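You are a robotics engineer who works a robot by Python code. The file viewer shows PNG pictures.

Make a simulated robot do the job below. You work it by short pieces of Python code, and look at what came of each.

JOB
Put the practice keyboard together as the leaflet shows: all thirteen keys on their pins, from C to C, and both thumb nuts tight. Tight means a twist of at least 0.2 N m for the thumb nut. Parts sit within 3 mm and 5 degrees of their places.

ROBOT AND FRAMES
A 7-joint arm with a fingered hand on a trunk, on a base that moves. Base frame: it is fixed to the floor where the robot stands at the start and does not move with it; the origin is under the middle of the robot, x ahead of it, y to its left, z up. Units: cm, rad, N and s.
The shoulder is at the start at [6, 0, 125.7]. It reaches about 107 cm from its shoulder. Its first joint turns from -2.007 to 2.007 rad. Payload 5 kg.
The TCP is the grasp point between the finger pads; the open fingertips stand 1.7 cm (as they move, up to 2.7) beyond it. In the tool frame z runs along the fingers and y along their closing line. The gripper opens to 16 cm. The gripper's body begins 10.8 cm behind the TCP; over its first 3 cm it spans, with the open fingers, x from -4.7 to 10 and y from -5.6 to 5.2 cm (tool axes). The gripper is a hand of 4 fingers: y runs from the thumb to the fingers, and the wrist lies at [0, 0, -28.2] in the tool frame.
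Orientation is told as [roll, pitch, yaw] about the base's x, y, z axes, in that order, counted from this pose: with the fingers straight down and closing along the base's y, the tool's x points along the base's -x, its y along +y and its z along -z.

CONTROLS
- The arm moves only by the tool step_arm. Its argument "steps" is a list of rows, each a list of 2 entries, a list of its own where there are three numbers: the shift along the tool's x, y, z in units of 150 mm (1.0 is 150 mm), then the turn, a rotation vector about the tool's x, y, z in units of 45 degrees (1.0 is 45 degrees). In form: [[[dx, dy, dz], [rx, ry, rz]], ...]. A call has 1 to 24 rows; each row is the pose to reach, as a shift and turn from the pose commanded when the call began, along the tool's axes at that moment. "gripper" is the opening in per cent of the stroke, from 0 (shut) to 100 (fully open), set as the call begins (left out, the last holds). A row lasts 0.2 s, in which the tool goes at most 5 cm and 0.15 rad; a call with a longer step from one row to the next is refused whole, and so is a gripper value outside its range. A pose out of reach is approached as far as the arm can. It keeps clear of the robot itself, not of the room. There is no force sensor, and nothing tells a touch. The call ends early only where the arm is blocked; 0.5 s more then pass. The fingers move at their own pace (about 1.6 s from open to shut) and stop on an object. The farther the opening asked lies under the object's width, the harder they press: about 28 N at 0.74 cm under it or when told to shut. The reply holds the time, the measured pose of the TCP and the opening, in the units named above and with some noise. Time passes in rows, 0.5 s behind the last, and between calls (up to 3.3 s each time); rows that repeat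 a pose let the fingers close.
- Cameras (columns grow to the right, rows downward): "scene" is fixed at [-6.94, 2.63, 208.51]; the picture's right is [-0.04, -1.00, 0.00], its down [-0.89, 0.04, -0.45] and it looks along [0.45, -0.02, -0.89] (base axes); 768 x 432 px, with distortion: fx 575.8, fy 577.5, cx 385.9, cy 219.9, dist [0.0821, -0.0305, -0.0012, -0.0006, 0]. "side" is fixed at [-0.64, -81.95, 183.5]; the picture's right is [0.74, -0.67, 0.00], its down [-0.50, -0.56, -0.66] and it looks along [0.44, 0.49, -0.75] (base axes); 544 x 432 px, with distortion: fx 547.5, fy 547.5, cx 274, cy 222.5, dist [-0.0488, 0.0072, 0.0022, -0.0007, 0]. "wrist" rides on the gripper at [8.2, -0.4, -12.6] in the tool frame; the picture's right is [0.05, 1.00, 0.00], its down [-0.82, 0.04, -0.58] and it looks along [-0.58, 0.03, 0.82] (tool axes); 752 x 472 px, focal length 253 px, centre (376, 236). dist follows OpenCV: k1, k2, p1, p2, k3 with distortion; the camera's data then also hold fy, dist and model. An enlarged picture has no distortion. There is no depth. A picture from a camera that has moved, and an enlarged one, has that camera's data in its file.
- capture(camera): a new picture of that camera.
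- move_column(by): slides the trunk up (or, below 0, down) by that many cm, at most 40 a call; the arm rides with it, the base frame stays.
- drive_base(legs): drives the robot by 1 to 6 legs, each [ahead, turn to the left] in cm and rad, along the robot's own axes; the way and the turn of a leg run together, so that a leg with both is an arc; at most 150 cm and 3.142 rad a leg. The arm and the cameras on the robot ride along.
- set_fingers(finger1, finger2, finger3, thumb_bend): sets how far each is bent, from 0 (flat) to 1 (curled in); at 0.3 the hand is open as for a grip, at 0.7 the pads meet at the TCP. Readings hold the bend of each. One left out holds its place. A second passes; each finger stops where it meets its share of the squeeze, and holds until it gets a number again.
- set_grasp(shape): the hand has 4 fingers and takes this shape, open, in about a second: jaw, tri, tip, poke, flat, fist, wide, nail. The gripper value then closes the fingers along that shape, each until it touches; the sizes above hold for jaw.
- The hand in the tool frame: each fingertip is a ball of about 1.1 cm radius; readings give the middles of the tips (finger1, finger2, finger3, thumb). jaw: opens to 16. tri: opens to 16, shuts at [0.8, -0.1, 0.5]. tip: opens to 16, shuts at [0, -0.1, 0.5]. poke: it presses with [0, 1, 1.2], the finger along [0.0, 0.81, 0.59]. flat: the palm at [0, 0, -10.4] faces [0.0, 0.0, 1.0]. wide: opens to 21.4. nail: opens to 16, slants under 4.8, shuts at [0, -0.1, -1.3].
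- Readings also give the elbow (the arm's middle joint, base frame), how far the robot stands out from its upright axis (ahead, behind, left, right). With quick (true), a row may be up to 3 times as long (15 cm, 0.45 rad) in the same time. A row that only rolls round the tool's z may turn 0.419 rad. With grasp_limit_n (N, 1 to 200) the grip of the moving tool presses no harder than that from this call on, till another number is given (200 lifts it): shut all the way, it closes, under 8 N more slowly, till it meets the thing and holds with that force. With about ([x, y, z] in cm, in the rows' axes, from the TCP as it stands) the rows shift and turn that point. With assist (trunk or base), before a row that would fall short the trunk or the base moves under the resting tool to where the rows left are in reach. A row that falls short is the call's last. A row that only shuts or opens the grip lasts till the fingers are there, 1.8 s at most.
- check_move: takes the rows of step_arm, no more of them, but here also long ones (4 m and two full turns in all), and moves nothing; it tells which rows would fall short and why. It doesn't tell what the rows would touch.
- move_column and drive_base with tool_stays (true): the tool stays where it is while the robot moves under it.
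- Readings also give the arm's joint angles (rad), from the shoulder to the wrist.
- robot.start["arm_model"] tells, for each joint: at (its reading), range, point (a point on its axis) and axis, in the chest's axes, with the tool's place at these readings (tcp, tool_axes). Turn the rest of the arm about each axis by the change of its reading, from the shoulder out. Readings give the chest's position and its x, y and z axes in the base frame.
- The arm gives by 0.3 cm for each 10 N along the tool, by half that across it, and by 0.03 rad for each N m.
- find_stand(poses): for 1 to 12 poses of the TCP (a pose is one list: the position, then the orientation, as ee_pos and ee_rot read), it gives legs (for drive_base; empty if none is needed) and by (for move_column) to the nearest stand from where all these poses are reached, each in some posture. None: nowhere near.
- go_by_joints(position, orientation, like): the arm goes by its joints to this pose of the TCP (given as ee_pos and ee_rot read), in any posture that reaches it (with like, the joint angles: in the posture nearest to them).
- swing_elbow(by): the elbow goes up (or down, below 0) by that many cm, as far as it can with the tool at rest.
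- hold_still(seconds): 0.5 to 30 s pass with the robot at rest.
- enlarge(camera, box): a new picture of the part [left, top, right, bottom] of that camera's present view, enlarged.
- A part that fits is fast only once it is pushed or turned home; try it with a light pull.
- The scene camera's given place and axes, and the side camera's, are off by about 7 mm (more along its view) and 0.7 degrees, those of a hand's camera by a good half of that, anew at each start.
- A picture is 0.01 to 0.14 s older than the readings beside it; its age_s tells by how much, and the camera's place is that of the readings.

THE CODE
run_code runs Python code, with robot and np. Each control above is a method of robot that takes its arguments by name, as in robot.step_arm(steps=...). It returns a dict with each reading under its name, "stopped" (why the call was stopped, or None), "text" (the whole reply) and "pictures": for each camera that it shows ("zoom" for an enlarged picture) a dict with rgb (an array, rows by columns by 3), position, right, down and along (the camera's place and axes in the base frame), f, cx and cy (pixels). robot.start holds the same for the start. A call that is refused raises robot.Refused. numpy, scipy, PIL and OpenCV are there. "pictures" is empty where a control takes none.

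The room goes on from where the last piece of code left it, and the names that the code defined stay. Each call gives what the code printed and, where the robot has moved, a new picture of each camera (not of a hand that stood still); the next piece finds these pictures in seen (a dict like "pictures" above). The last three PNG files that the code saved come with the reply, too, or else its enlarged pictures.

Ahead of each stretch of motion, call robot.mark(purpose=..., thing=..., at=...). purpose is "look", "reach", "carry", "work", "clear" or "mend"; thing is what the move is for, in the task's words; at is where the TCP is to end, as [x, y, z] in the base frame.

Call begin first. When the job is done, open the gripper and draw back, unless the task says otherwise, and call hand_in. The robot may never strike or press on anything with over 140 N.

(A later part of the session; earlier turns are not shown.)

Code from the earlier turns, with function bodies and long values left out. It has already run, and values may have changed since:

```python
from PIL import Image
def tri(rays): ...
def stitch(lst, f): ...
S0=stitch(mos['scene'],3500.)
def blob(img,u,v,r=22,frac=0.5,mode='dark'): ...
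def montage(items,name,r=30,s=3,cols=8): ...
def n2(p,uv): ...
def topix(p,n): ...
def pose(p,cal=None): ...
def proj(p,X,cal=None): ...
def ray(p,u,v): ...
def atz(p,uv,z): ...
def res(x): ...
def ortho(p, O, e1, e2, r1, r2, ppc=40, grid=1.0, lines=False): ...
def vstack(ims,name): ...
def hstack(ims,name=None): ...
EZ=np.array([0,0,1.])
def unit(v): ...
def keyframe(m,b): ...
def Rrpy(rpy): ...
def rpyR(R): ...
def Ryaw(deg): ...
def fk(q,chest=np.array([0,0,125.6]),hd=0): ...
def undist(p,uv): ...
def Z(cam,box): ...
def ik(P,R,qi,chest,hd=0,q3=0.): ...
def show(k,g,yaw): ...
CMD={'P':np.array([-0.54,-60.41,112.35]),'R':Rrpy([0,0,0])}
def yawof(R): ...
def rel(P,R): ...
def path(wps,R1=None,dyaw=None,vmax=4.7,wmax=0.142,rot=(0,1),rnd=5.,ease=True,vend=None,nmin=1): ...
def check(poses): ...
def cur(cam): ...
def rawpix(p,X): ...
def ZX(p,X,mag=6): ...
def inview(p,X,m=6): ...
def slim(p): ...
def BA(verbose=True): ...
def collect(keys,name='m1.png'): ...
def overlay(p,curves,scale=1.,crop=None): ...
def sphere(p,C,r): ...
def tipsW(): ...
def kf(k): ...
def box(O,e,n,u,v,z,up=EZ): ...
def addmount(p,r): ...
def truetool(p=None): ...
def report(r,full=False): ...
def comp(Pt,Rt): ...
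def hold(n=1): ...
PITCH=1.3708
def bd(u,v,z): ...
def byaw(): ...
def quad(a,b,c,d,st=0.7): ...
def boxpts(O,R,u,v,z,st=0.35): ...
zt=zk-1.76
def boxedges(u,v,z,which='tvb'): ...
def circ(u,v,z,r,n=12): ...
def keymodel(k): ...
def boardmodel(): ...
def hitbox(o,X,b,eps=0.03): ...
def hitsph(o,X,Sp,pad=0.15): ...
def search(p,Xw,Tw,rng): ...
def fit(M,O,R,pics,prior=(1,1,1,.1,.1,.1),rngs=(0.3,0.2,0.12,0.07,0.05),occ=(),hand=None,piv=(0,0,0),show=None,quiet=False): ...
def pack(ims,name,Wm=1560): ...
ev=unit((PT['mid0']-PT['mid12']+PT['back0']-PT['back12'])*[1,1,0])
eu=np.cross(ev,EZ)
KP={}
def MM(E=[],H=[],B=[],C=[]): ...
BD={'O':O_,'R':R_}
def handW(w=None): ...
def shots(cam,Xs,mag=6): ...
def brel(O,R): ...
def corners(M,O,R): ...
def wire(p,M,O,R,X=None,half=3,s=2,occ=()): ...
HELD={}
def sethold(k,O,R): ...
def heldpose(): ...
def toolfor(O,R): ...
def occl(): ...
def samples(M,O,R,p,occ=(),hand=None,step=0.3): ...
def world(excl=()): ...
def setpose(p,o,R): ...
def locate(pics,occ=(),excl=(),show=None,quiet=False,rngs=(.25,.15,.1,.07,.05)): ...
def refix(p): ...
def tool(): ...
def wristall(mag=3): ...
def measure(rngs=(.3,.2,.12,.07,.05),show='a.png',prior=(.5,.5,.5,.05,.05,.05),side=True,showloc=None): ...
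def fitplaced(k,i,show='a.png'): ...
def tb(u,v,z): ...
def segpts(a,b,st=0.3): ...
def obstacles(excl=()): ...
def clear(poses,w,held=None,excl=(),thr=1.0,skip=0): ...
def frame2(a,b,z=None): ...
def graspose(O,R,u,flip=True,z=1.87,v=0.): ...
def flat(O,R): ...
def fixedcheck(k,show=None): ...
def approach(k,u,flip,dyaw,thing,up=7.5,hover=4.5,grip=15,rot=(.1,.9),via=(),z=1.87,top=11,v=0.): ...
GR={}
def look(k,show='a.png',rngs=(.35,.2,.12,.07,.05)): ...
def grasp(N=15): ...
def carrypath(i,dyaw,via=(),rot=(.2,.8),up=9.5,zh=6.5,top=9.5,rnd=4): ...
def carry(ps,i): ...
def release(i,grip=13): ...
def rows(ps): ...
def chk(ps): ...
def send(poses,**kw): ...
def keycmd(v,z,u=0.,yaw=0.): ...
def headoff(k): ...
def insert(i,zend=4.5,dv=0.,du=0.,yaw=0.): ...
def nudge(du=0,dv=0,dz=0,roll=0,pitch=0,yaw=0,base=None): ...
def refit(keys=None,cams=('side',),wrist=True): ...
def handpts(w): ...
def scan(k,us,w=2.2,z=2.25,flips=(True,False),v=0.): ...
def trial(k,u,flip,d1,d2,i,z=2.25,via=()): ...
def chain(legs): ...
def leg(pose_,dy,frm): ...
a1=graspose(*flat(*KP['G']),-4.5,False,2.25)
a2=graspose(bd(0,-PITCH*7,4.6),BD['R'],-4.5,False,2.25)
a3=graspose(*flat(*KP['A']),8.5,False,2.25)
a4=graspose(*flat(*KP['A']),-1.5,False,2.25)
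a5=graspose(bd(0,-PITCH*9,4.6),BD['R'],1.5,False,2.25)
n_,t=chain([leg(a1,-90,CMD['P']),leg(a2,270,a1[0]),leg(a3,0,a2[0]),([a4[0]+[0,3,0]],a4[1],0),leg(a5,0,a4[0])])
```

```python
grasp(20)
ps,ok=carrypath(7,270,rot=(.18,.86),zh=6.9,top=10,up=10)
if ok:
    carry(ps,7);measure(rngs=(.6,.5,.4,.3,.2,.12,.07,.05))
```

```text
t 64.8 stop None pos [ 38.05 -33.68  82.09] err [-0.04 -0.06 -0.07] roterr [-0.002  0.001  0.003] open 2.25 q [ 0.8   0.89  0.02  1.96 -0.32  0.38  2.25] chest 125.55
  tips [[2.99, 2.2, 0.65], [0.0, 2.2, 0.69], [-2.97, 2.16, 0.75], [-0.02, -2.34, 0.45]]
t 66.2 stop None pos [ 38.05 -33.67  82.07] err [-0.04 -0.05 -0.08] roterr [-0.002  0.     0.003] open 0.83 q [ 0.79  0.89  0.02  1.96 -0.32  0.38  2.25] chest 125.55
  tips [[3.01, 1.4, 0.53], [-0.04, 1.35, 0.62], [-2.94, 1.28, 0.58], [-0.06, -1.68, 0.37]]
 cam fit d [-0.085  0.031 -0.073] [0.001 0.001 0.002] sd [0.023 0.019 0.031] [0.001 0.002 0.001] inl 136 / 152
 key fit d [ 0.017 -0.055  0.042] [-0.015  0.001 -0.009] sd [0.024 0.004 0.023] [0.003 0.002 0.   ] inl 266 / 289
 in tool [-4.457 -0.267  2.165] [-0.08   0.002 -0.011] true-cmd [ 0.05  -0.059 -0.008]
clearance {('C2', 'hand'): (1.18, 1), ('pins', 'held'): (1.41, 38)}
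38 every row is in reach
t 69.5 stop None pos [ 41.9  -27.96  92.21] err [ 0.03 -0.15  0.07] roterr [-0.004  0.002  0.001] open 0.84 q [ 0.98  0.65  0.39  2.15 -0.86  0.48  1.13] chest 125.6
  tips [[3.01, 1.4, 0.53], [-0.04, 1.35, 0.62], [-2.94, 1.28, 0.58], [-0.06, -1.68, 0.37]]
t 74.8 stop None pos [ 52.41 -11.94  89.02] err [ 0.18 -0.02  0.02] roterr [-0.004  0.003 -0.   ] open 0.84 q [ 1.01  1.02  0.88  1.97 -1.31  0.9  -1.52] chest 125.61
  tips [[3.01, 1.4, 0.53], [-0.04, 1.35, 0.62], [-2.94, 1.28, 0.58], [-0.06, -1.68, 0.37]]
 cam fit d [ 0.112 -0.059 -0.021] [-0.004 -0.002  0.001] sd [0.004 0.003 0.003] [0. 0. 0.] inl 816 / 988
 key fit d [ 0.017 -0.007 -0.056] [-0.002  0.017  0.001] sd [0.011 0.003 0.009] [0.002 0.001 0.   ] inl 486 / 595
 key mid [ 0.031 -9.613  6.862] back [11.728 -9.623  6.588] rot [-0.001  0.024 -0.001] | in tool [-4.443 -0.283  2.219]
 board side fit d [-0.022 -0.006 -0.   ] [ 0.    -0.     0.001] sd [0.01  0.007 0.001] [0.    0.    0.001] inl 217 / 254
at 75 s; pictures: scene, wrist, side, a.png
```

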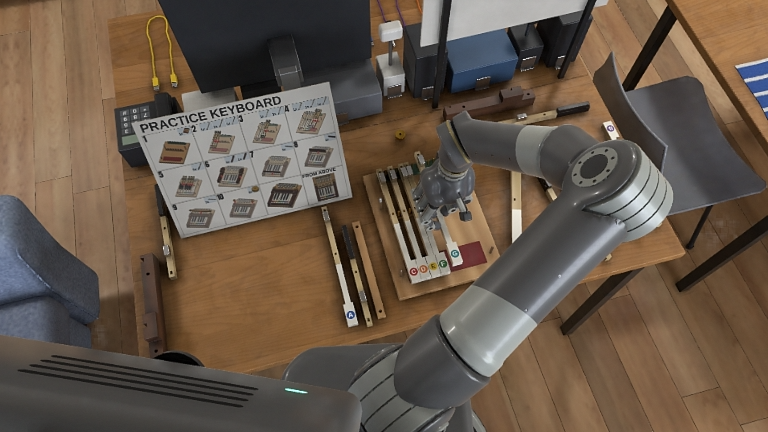

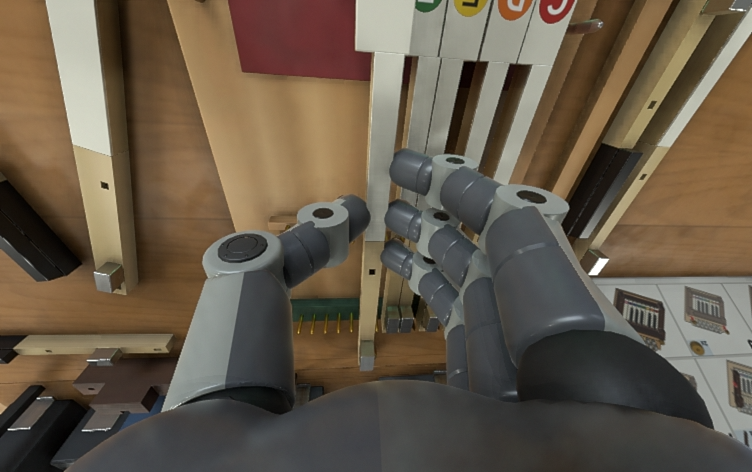

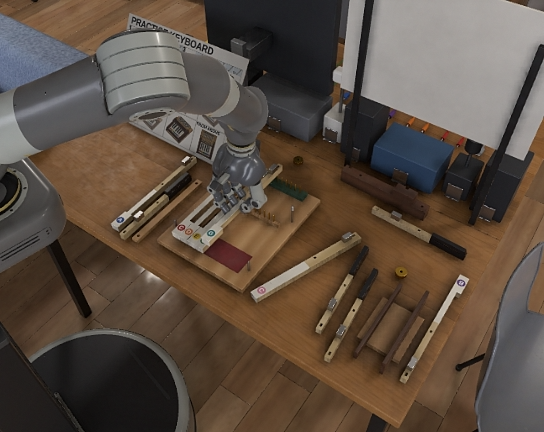

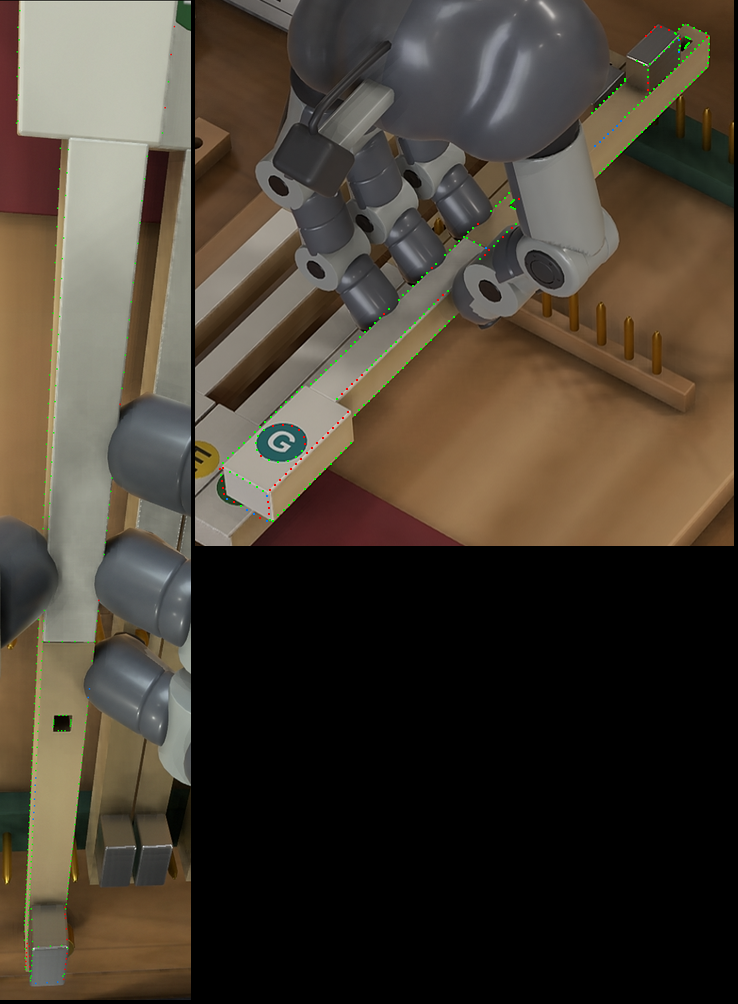

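```python
if insert(7,zend=4.42,dv=-0.01,du=0.0,yaw=0.001):
    release(7);refit(['F','G'])
```

```text
clearance {('F', 'hand'): (-0.08, 6)}
t 76.6 stop None pos [ 52.12 -11.9   86.47] err [-0.04  0.04  0.02] roterr [-0.001  0.    -0.002] open 0.82 q [ 1.01  1.07  0.85  1.97 -1.38  0.83 -1.46] chest 125.81
  tips [[2.97, 1.31, 0.55], [-0.04, 1.35, 0.62], [-2.94, 1.28, 0.58], [-0.06, -1.68, 0.37]]
 cam fit d [-0.03   0.101 -0.019] [ 0.    -0.001  0.001] sd [0.003 0.003 0.003] [0. 0. 0.] inl 740 / 922
 key fit d [ 0.024  0.035 -0.019] [0.001 0.001 0.007] sd [0.012 0.003 0.01 ] [0.002 0.001 0.   ] inl 451 / 581
 key mid [-0.021 -9.635  4.418] back [11.678 -9.551  4.468] rot [-0.002 -0.004  0.007] | in tool [-4.466 -0.249  2.241]
 board side fit d [-0.024 -0.006 -0.   ] [ 0.    -0.     0.001] sd [0.01  0.008 0.001] [0.    0.    0.001] inl 189 / 218
front z 4.35 ON PINS
t 77.8 stop None pos [ 52.13 -11.95  86.46] err [-0.03 -0.01  0.01] roterr [-0.002 -0.001 -0.002] open 2.0 q [ 1.01  1.07  0.85  1.98 -1.38  0.83 -1.46] chest 125.8
  tips [[3.1, 2.18, 0.64], [0.07, 2.1, 0.64], [-3.01, 2.04, 0.76], [0.01, -2.35, 0.4]]
fit d [-0.039  0.041  0.03 ] [-0.002 -0.001  0.   ] sd [0.011 0.003 0.009] [0.002 0.001 0.   ] inl 516 / 631
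placed G [-0.038  0.037  3.01 ] [-0.002 -0.001  0.   ]
F [0.05 0.06 2.97] [ 0.008 -0.002 -0.005] head 0.14
G [-0.03  0.06  3.  ] [ 0.007 -0.001  0.002] head 0.04
at 78 s; pictures: scene, wrist, side, a.png, c.png
```

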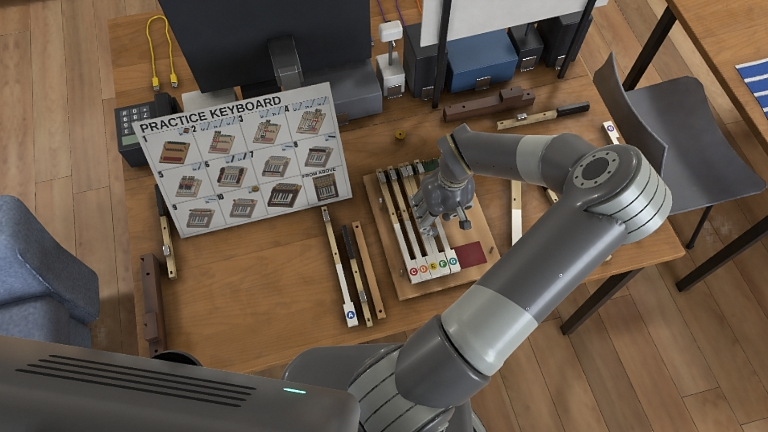

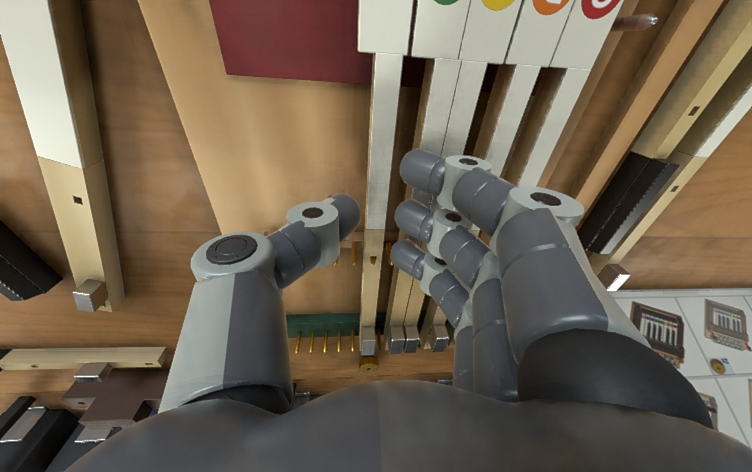

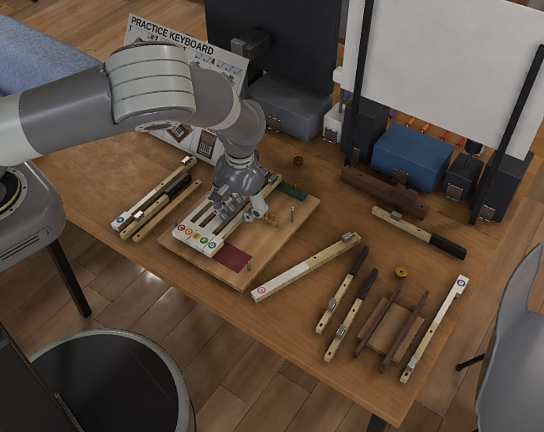

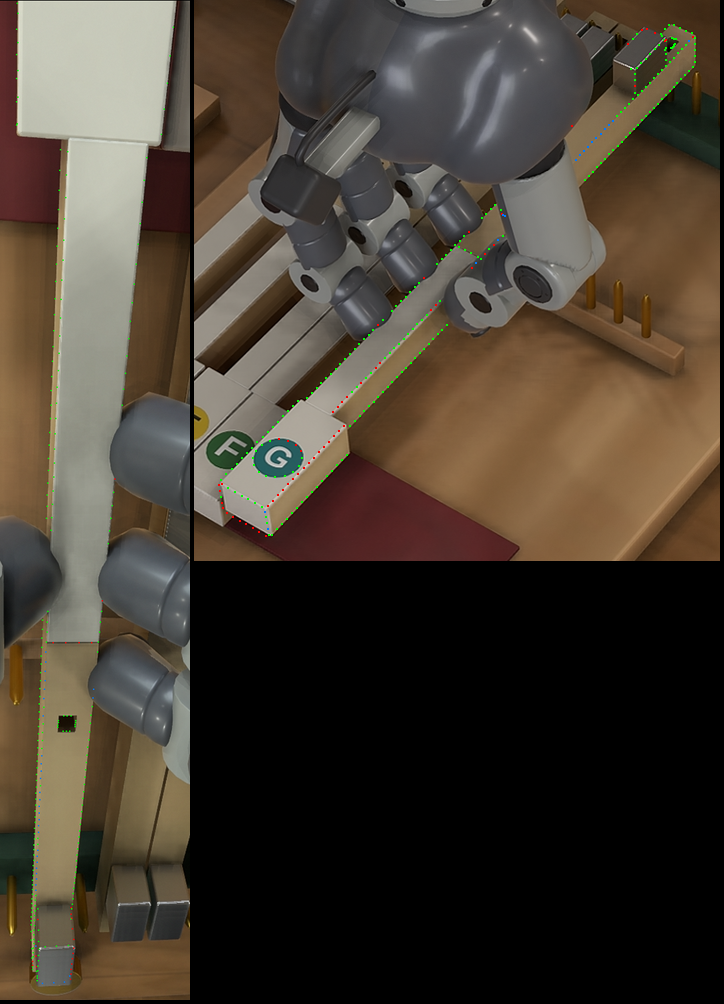

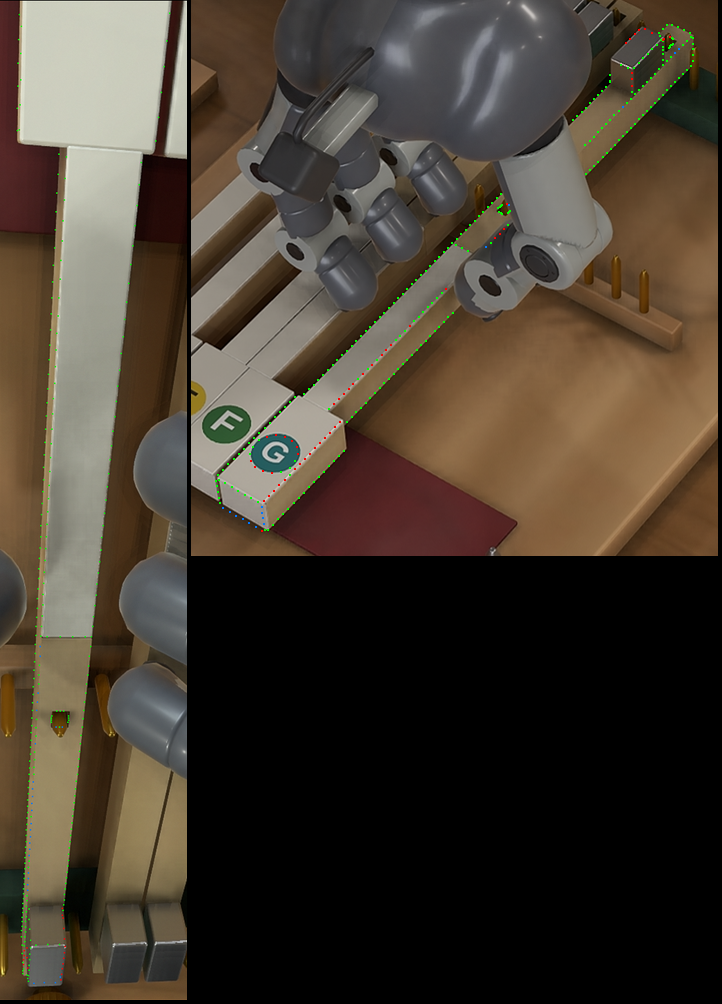

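```python
fixedcheck('A');fixedcheck('k2')
approach('A',8.5,False,0,'A key',z=2.2,grip=14)
```

```text
A fixed cams fit d [-0.004 -0.007  0.005] [-0.003 -0.    -0.   ] sd [0.007 0.004 0.005] [0.002 0.001 0.   ] inl 822 / 911
k2 fixed cams fit d [ 0.003 -0.001  0.   ] [ 0.002 -0.     0.   ] sd [0.007 0.005 0.005] [0.002 0.001 0.   ] inl 678 / 775
clearance {('F', 'hand'): (0.48, 1), ('G', 'hand'): (0.97, 1), ('k2', 'hand'): (0.67, 11)}
10 every row is in reach
t 80.3 stop None pos [54.4  14.24 86.34] err [ 0.08 -0.03 -0.28] roterr [-0.001 -0.    -0.   ] open 2.14 q [ 0.45  1.11  0.87  1.91 -1.42  0.88 -0.92] chest 125.61
  tips [[3.1, 2.18, 0.64], [0.0, 2.25, 0.71], [-3.03, 2.21, 0.71], [0.01, -2.43, 0.37]]
 cam fit d [ 0.036 -0.015 -0.092] [ 0.     0.001 -0.001] sd [0.01  0.007 0.006] [0.    0.001 0.001] inl 266 / 466
 key fit d [ 0.014 -0.016  0.01 ] [-0.001 -0.001 -0.001] sd [0.007 0.004 0.016] [0.002 0.002 0.001] inl 171 / 205
 true-cmd [ 0.037 -0.028 -0.187] [-0.001 -0.001  0.   ]
at 80 s; pictures: scene, wrist, side, a.png
```

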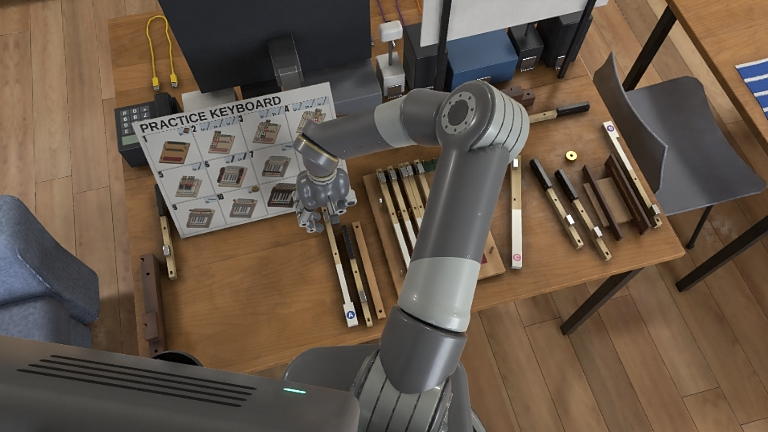

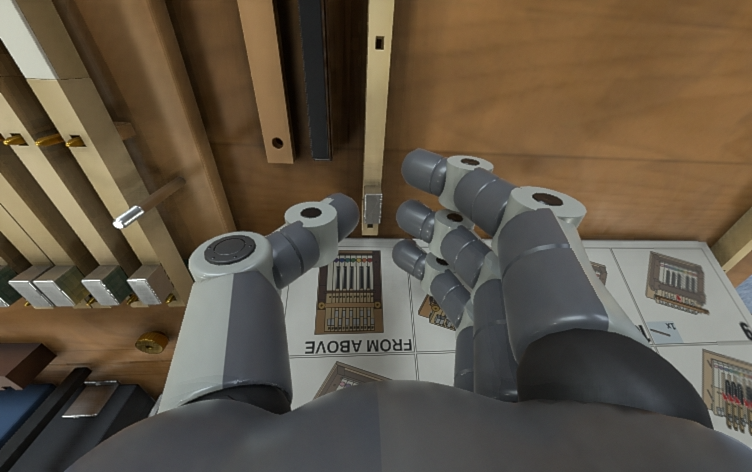

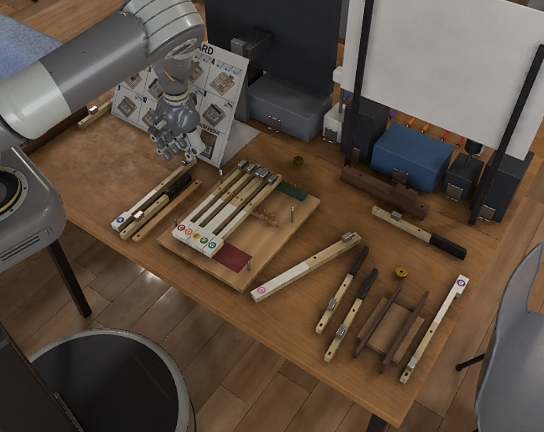

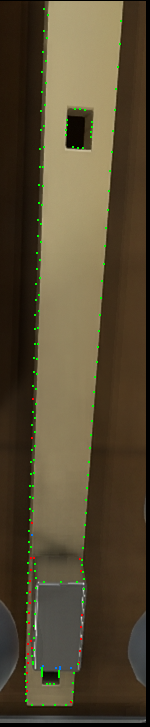

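```python
grasp(18)
O,R=heldpose();n=unit(R[:,1]*[1,1,0]);P0_,R0_=CMD['P'].copy(),CMD['R'].copy()
robot.mark(purpose='carry',thing='A key',at=list(P0_+3.2*n))
send([(P0_+n*a+[0,0,b],R0_) for a,b in[(0.15,.45),(1.0,.7),(2.2,.7),(3.05,.4),(3.2,0.02)]])
O,R=heldpose();KP['A']=flat(O,R);HELD.clear()
GR.update(u=1.5)
g,Rg=graspose(*KP['A'],1.5,False,2.2);Pc,Rc=comp(g,Rg)
ps=path([Pc],Rc);clear(ps,2.3,excl=['A'])
robot.mark(purpose='reach',thing='A key',at=list(g))
send(hold(1),gripper=14.5);look('A')
```

```text
t 81.2 stop None pos [54.28 14.24 82.02] err [-0.02 -0.04 -0.28] roterr [ 0.001 -0.     0.001] open 2.14 q [ 0.41  1.17  0.81  1.88 -1.47  0.82 -0.86] chest 125.61
  tips [[3.1, 2.18, 0.64], [0.0, 2.25, 0.71], [-3.03, 2.21, 0.71], [0.01, -2.43, 0.37]]
t 82.3 stop None pos [54.28 14.22 82.06] err [-0.02 -0.06 -0.25] roterr [ 0.001 -0.001  0.001] open 0.68 q [ 0.41  1.17  0.81  1.88 -1.47  0.82 -0.86] chest 125.61
  tips [[2.97, 1.47, 0.72], [-0.09, 1.3, 0.73], [-3.01, 1.34, 0.64], [0.04, -1.78, 0.38]]
 cam fit d [ 0.055  0.015 -0.081] [ 0.001 -0.     0.   ] sd [0.02  0.009 0.015] [0.001 0.002 0.001] inl 90 / 252
 key fit d [-0.029 -0.039 -0.012] [-0.001  0.003 -0.004] sd [0.007 0.005 0.022] [0.003 0.002 0.001] inl 146 / 167
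 in tool [ 8.411 -0.239  2.225] [-0.067 -0.003 -0.005] true-cmd [-0.071 -0.09  -0.166]
t 83.8 stop None pos [53.71 17.52 82.22] err [ 0.11  0.11 -0.1 ] roterr [-0.001 -0.002  0.002] open 0.7 q [ 0.35  1.18  0.82  1.87 -1.48  0.84 -0.8 ] chest 125.6
  tips [[3.07, 1.38, 0.56], [-0.09, 1.3, 0.73], [-3.01, 1.34, 0.64], [-0.04, -1.7, 0.45]]
clearance {('k2', 'hand'): (0.53, 4)}
t 85.0 stop None pos [53.7  17.49 82.23] err [ 0.1   0.08 -0.09] roterr [-0.001 -0.001  0.002] open 2.12 q [ 0.35  1.18  0.82  1.87 -1.48  0.84 -0.8 ] chest 125.6
  tips [[3.04, 2.17, 0.65], [0.07, 2.2, 0.76], [-3.02, 2.3, 0.76], [0.03, -2.53, 0.48]]
 cam fit d [ 0.035  0.007 -0.059] [0.002 0.    0.001] sd [0.014 0.012 0.015] [0.    0.002 0.001] inl 70 / 217
 key fit d [-0.047  0.089  0.019] [-0.003 -0.001 -0.007] sd [0.007 0.004 0.016] [0.002 0.002 0.001] inl 160 / 191
 true-cmd [ 0.064  0.07  -0.033] [-0.003 -0.001  0.002]
at 85 s; pictures: scene, wrist, side, a.png
```

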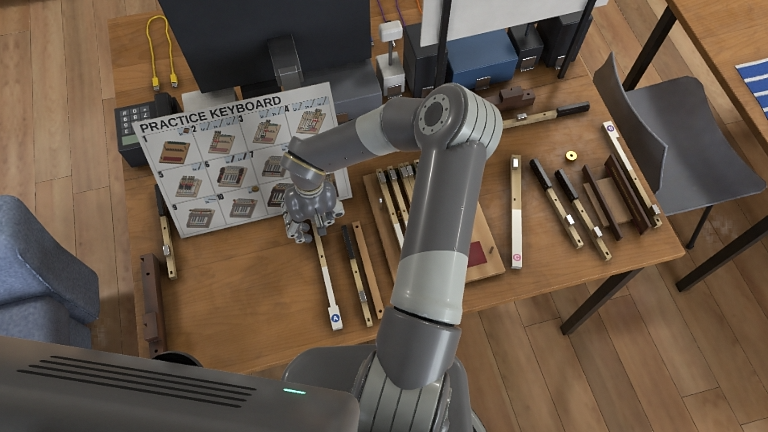

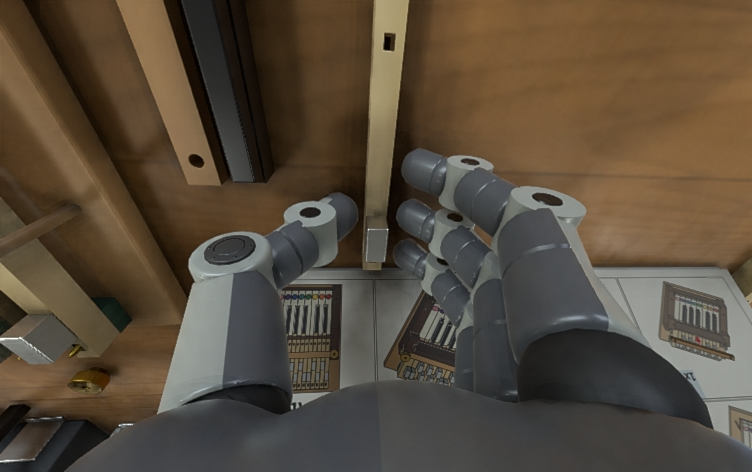

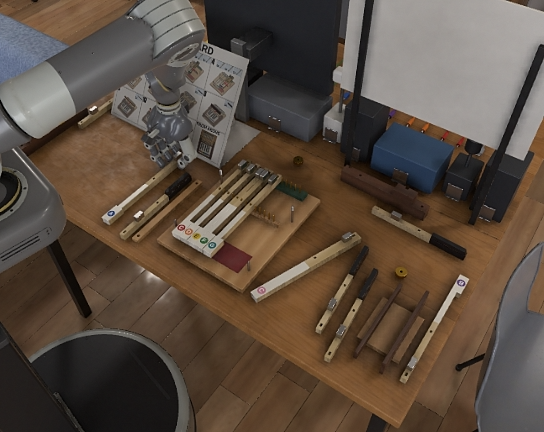

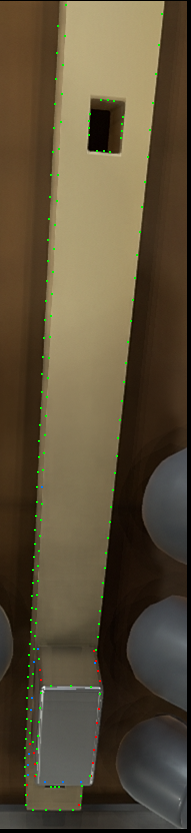

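```python
grasp(15)
ps,ok=carrypath(9,0,zh=6.7)
if ok:
    carry(ps,9);O,R=measure(rngs=(.5,.4,.3,.2,.12,.07,.05))
```

```text
t 86.3 stop None pos [46.89 15.87 82.17] err [ 0.04 -0.09  0.01] roterr [-0.004 -0.003  0.003] open 2.13 q [ 0.38  1.12  0.79  2.08 -1.62  0.74 -0.55] chest 125.69
  tips [[3.04, 2.17, 0.65], [0.07, 2.2, 0.76], [-3.02, 2.3, 0.76], [0.03, -2.53, 0.48]]
t 87.4 stop None pos [46.89 15.84 81.99] err [ 0.04 -0.13 -0.16] roterr [-0.003 -0.001  0.001] open 0.87 q [ 0.39  1.12  0.79  2.08 -1.62  0.74 -0.55] chest 125.68
  tips [[3.03, 1.52, 0.56], [-0.05, 1.43, 0.58], [-3.02, 1.22, 0.71], [0.0, -1.64, 0.41]]
 cam fit d [-0.012  0.072 -0.031] [ 0.    -0.001 -0.003] sd [0.011 0.009 0.016] [0.    0.002 0.001] inl 75 / 264
 key fit d [-0.055 -0.204 -0.003] [ 0.007  0.    -0.007] sd [0.014 0.004 0.022] [0.003 0.002 0.   ] inl 204 / 235
 in tool [ 1.499 -0.178  2.105] [-0.058  0.002 -0.009] true-cmd [ 0.07  -0.195 -0.133]
clearance {('k2', 'hand'): (1.32, 1), ('leaflet', 'held'): (1.39, 1), ('pins', 'held'): (1.21, 11)}
11 every row is in reach
t 90.2 stop None pos [ 58.79 -13.29  88.55] err [ 0.14 -0.06 -0.17] roterr [-0.002  0.    -0.001] open 0.9 q [ 0.91  1.1   0.86  1.76 -1.3   1.   -1.63] chest 125.68
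  tips [[2.98, 1.41, 0.63], [-0.05, 1.43, 0.58], [-2.88, 1.35, 0.66], [0.0, -1.64, 0.41]]
 cam fit d [ 0.093  0.035 -0.142] [ 0.    -0.003  0.   ] sd [0.006 0.003 0.003] [0. 0. 0.] inl 637 / 749
 key fit d [ 0.068  0.074 -0.051] [-0.028  0.001 -0.005] sd [0.008 0.003 0.01 ] [0.002 0.001 0.   ] inl 424 / 525
 key mid [  0.086 -12.445   6.631] back [ 11.785 -12.52    6.573] rot [-0.031  0.005 -0.006] | in tool [ 1.433 -0.157  2.156]
 board side fit d [-0.033 -0.003  0.   ] [ 0.    -0.     0.002] sd [0.01  0.008 0.001] [0.    0.    0.001] inl 210 / 245
at 90 s; pictures: scene, wrist, side, a.png
```

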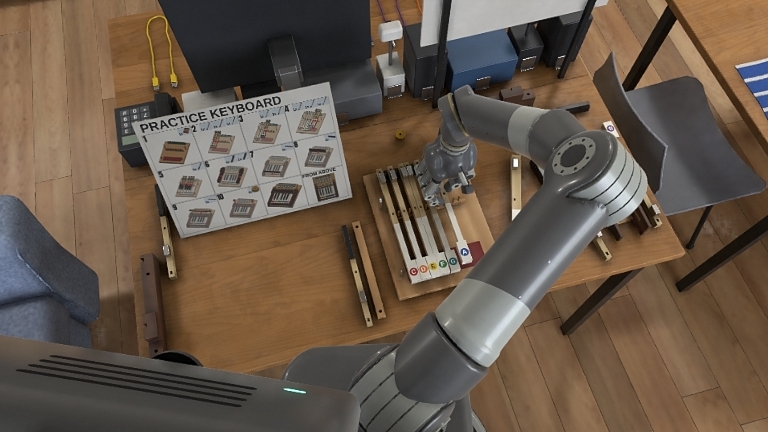

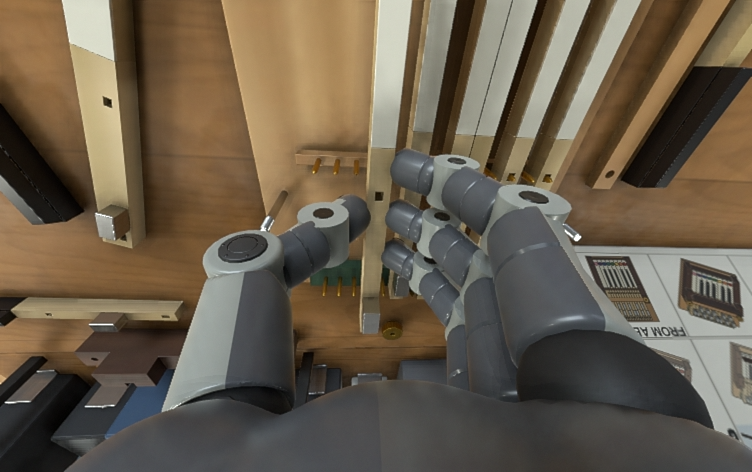

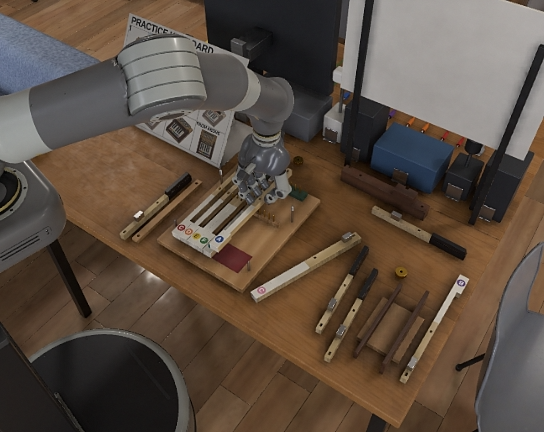

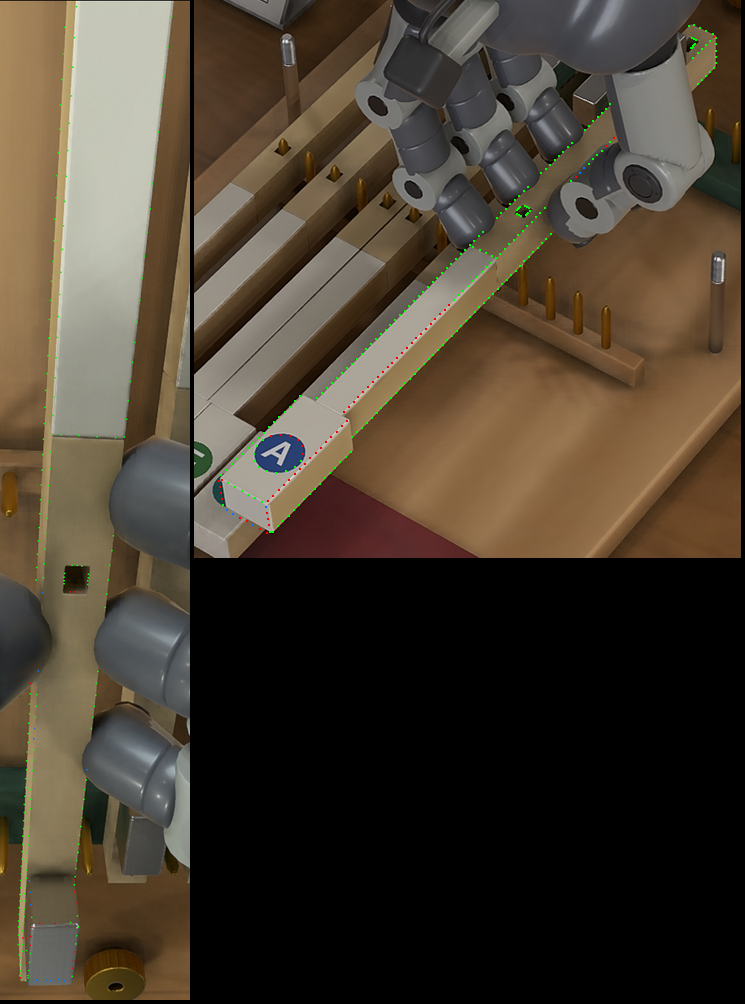

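```python
if insert(9,zend=4.48,dv=0.0,du=-0.02,yaw=0.001):
    release(9);refit(['G','A'])
    O_=np.array([55,-56,0])+zt*EZ
    for zz,nm in((2.95,'b.png'),):
        pass
    a_,b_=atz(S0,np.array([1119,207])*2.5,zt+3),atz(S0,np.array([1202,380])*2.5,zt+3);e=unit(a_-b_);n=np.cross(EZ,e);print(a_,b_)
    s=shots('side',[O_+[x,y,z] for x in(-14,14) for y in(-10,10) for z in(0,6)])[0];c=shots('scene',[O_+[x,y,z] for x in(-14,14) for y in(-10,10) for z in(0,6)])
    hstack([overlay(s,[],1.0).crop((0,0,s['rgb'].shape[1],s['rgb'].shape[0])),Image.fromarray(S0['rgb'][380:1050,2700:3300])],'b.png');SR=s;print(s['rgb'].shape)
```

```text
clearance {('G', 'hand'): (0.08, 6)}
t 91.7 stop None pos [ 58.66 -13.3   86.52] err [ 0.14 -0.1  -0.06] roterr [-0.001 -0.002  0.   ] open 0.9 q [ 0.92  1.14  0.85  1.74 -1.29  0.96 -1.66] chest 125.67
  tips [[2.98, 1.41, 0.63], [-0.05, 1.43, 0.58], [-2.88, 1.35, 0.66], [0.0, -1.64, 0.41]]
 cam fit d [ 0.043 -0.035 -0.064] [ 0.    -0.001  0.   ] sd [0.006 0.003 0.003] [0. 0. 0.] inl 551 / 661
 key fit d [ 0.003  0.001 -0.005] [-0.002 -0.002 -0.002] sd [0.009 0.003 0.011] [0.002 0.001 0.   ] inl 416 / 514
 key mid [  0.039 -12.3     4.497] back [ 11.739 -12.297   4.566] rot [-0.001 -0.006  0.   ] | in tool [ 1.427 -0.16   2.162]
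 board side fit d [-0.03  -0.004  0.   ] [ 0.    -0.     0.002] sd [0.01  0.008 0.001] [0.    0.    0.001] inl 197 / 224
front z 4.4 ON PINS
t 93.0 stop None pos [ 58.63 -13.27  86.56] err [ 0.1  -0.07 -0.02] roterr [-0.001 -0.002  0.001] open 2.04 q [ 0.92  1.14  0.85  1.74 -1.29  0.96 -1.66] chest 125.67
  tips [[2.99, 2.07, 0.6], [-0.01, 2.14, 0.63], [-3.03, 2.07, 0.62], [-0.04, -2.32, 0.37]]
fit d [-0.023  0.004  0.044] [-0.003 -0.001  0.   ] sd [0.008 0.003 0.01 ] [0.002 0.001 0.   ] inl 426 / 544
placed A [-0.021 -0.002  3.024] [-0.003 -0.001  0.   ]
G [-0.05  0.02  3.07] [0.011 0.    0.002] head -0.01
A [-0.02  0.02  3.02] [ 0.009 -0.002  0.001] head 0.0
[ 66.53  -49.989  82.911] [ 46.805 -54.264  82.911]
(1040, 1079, 3)
at 93 s; pictures: scene, wrist, side, a.png, c.png, b.png
```

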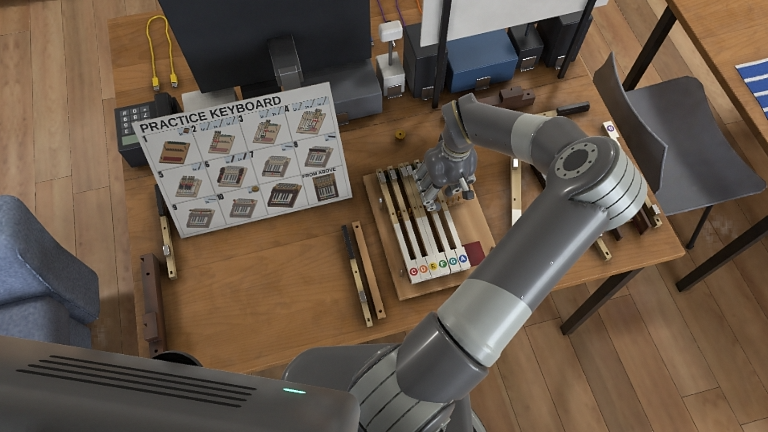

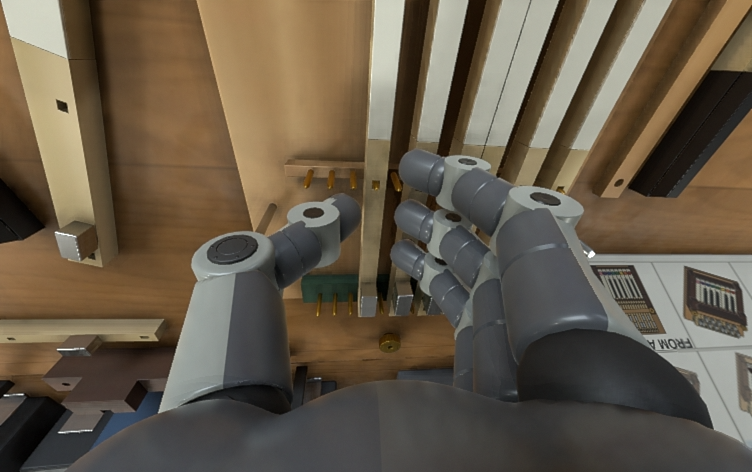

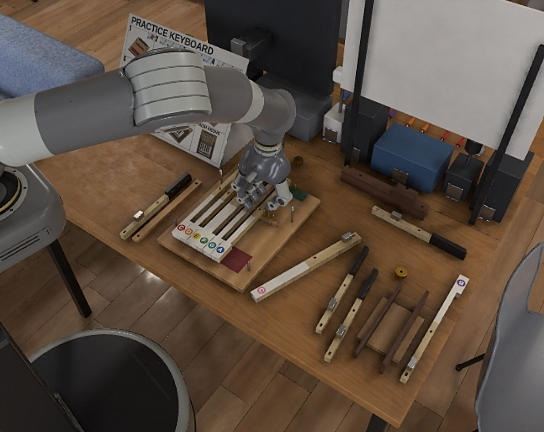

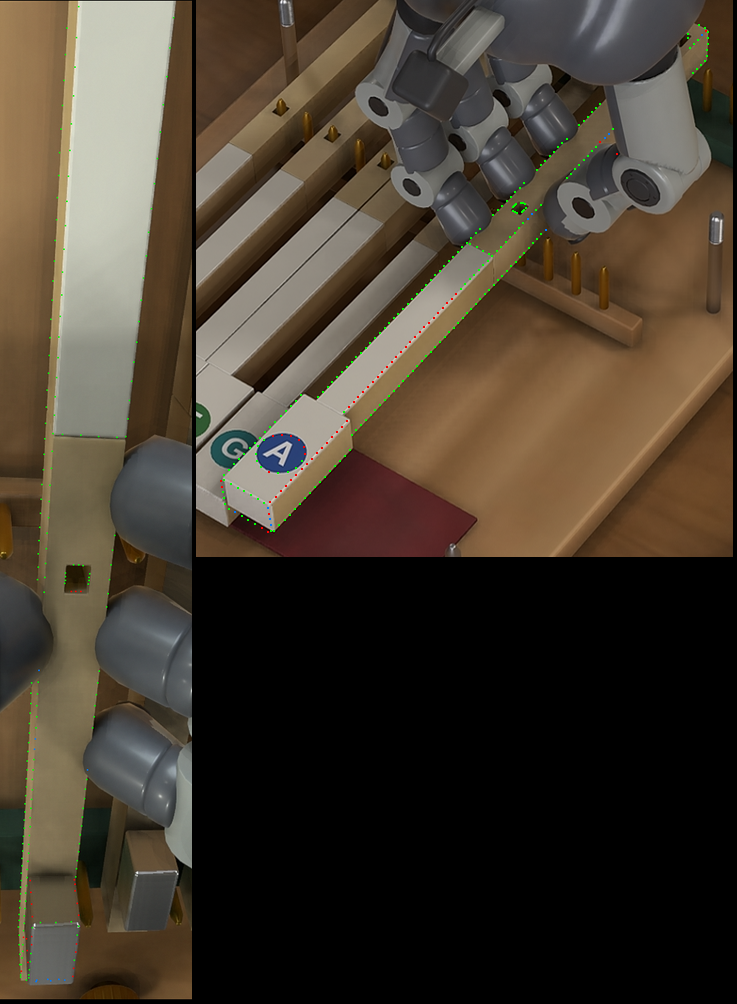

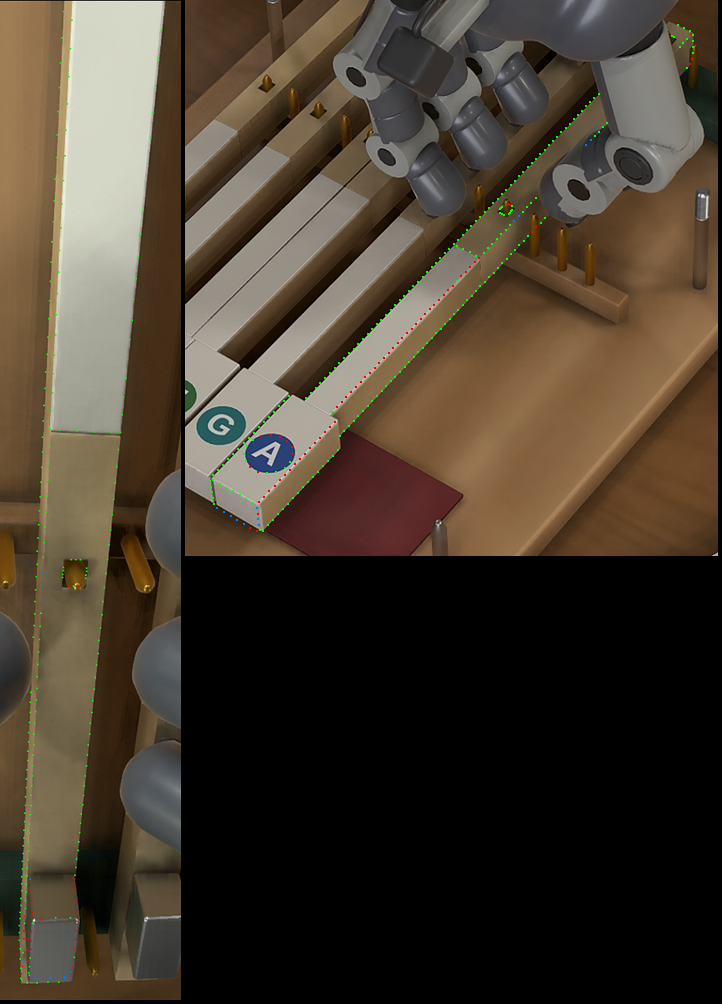

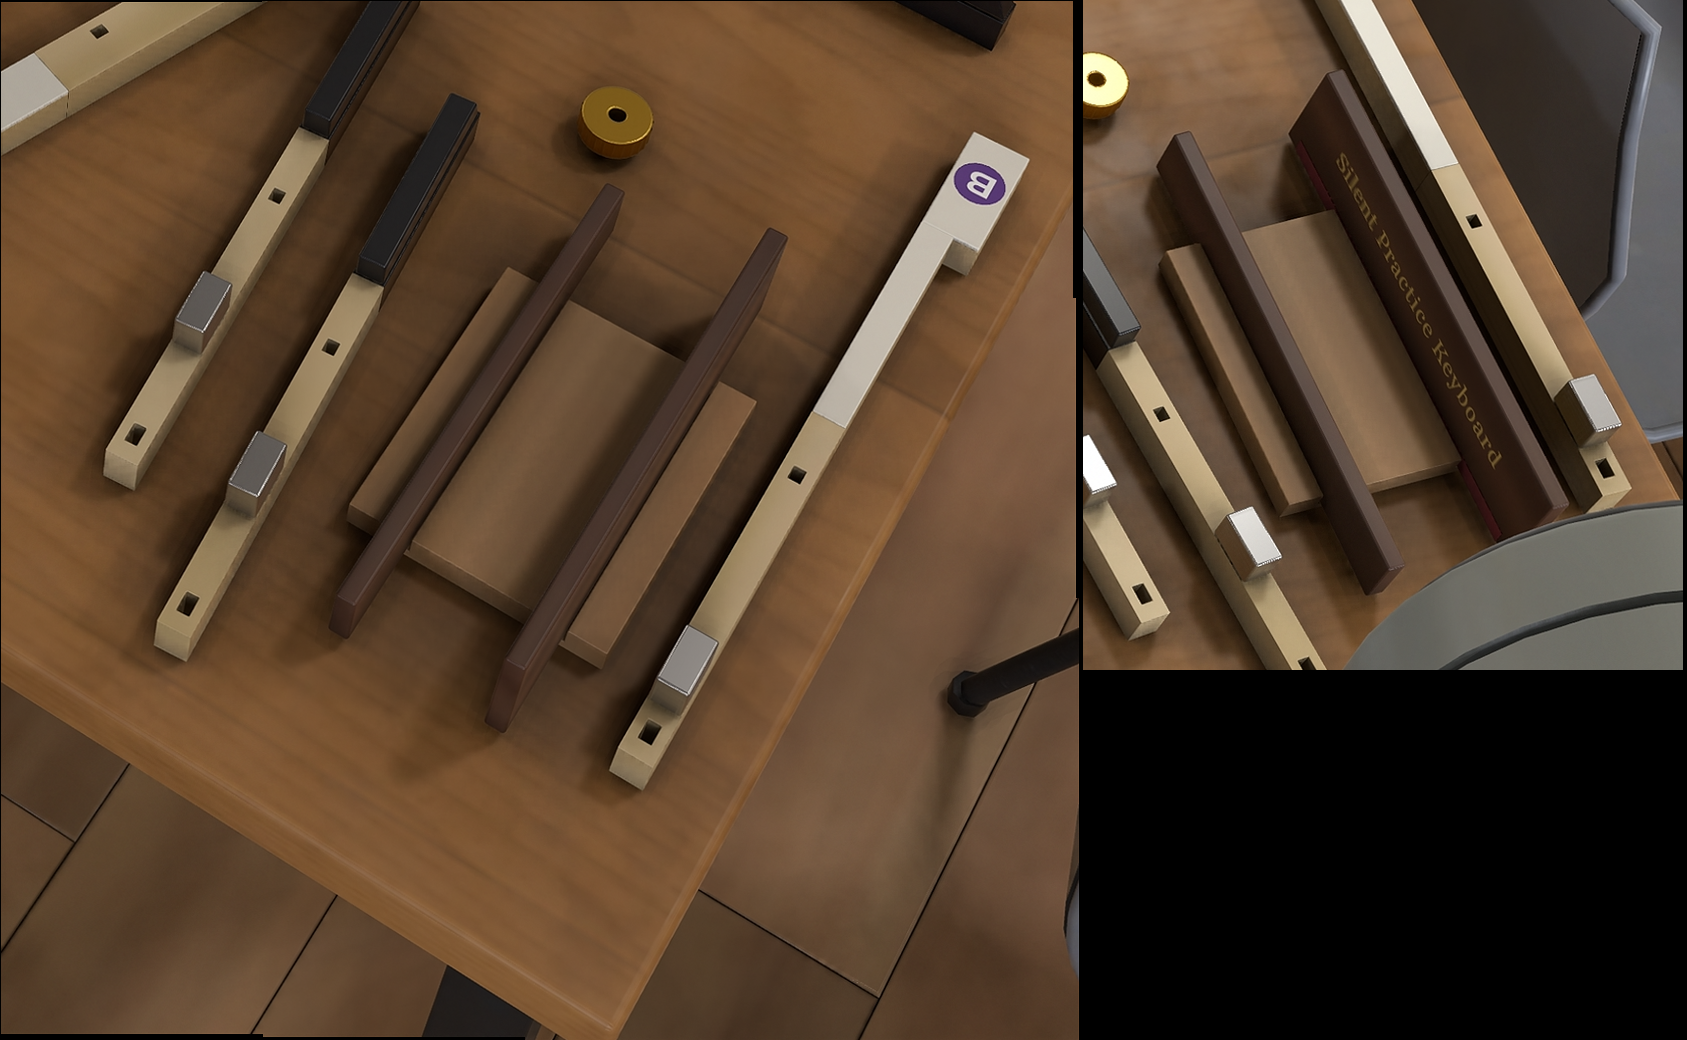

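```python
def t2(a,b): 
    X,e_=tri([ray(S0,a[0]-1083+2700,a[1]+380),ray(SR,*b)]);return X,e_[0]
Q={}
for k,(a,b) in {'sFL':((1174,134),(608,184)),'sFR':((1190,131),(624,192)),'sNL':((1386,571),(334,598)),'sNR':((1403,566),(351,605)),'sNLb':((1368,594),(330,630)),
 'nFL':((1326,73),(770,228)),'nFR':((1344,69),(788,237)),'nNL':((1552,510),(506,660)),'nNR':((1567,503),(525,669)),'rFL':((1166,251),(510,267)),'rNL':((1293,504),(349,507))}.items():
    X,e_=t2(a,b);Q[k]=X;print(k,np.array([X@eu,X@ev,X[2]-zt]),round(e_,3))
for k,uv in{'rNR':(603,654),'rFR':(757,401)}.items(): X=atz(SR,uv,Q['rNL'][2]);Q[k]=X;print(k,np.array([X@eu,X@ev,X[2]-zt]))
print('B',KP['B'][0]@eu,KP['B'][0]@ev,'k5',KP['k5'][0]@eu,KP['k5'][0]@ev)
O_,R_=frame2(Q['nNL'],Q['nFL']);Os,Rs=frame2(Q['sNL'],Q['sFL'])
vstack([ortho(S0,O_,-R_[:,0],EZ,(-23,2),(-1,7),ppc=50),ortho(S0,Os,-Rs[:,0],EZ,(-23,2),(-1,7),ppc=50),ortho(SR,O_,-R_[:,1],EZ,(-12,13),(-1,7),ppc=50)],'a.png')
```

```text
sFL [ 53.859 -63.533   2.87 ] 0.021
sFR [ 53.791 -64.189   2.957] 0.005
sNL [ 33.428 -63.43    2.718] 0.053
sNR [ 33.402 -64.056   2.921] 0.034
sNLb [ 33.438 -63.537   0.473] 0.031
nFL [ 53.835 -69.514   5.073] 0.007
nFR [ 53.745 -70.219   5.212] 0.008
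nNL [ 33.421 -69.478   5.008] 0.012
nNR [ 33.504 -70.139   5.033] 0.014
rFL [ 49.667 -61.908   1.09 ] 0.024
rNL [ 37.529 -61.916   1.29 ] 0.056
rNR [ 37.479 -71.682   1.29 ]
rFR [ 49.518 -71.83    1.29 ]
B 47.24847054862662 -74.26497363405002 k5 42.48688398291074 -58.312782592769786
at 93 s; pictures: a.png
```

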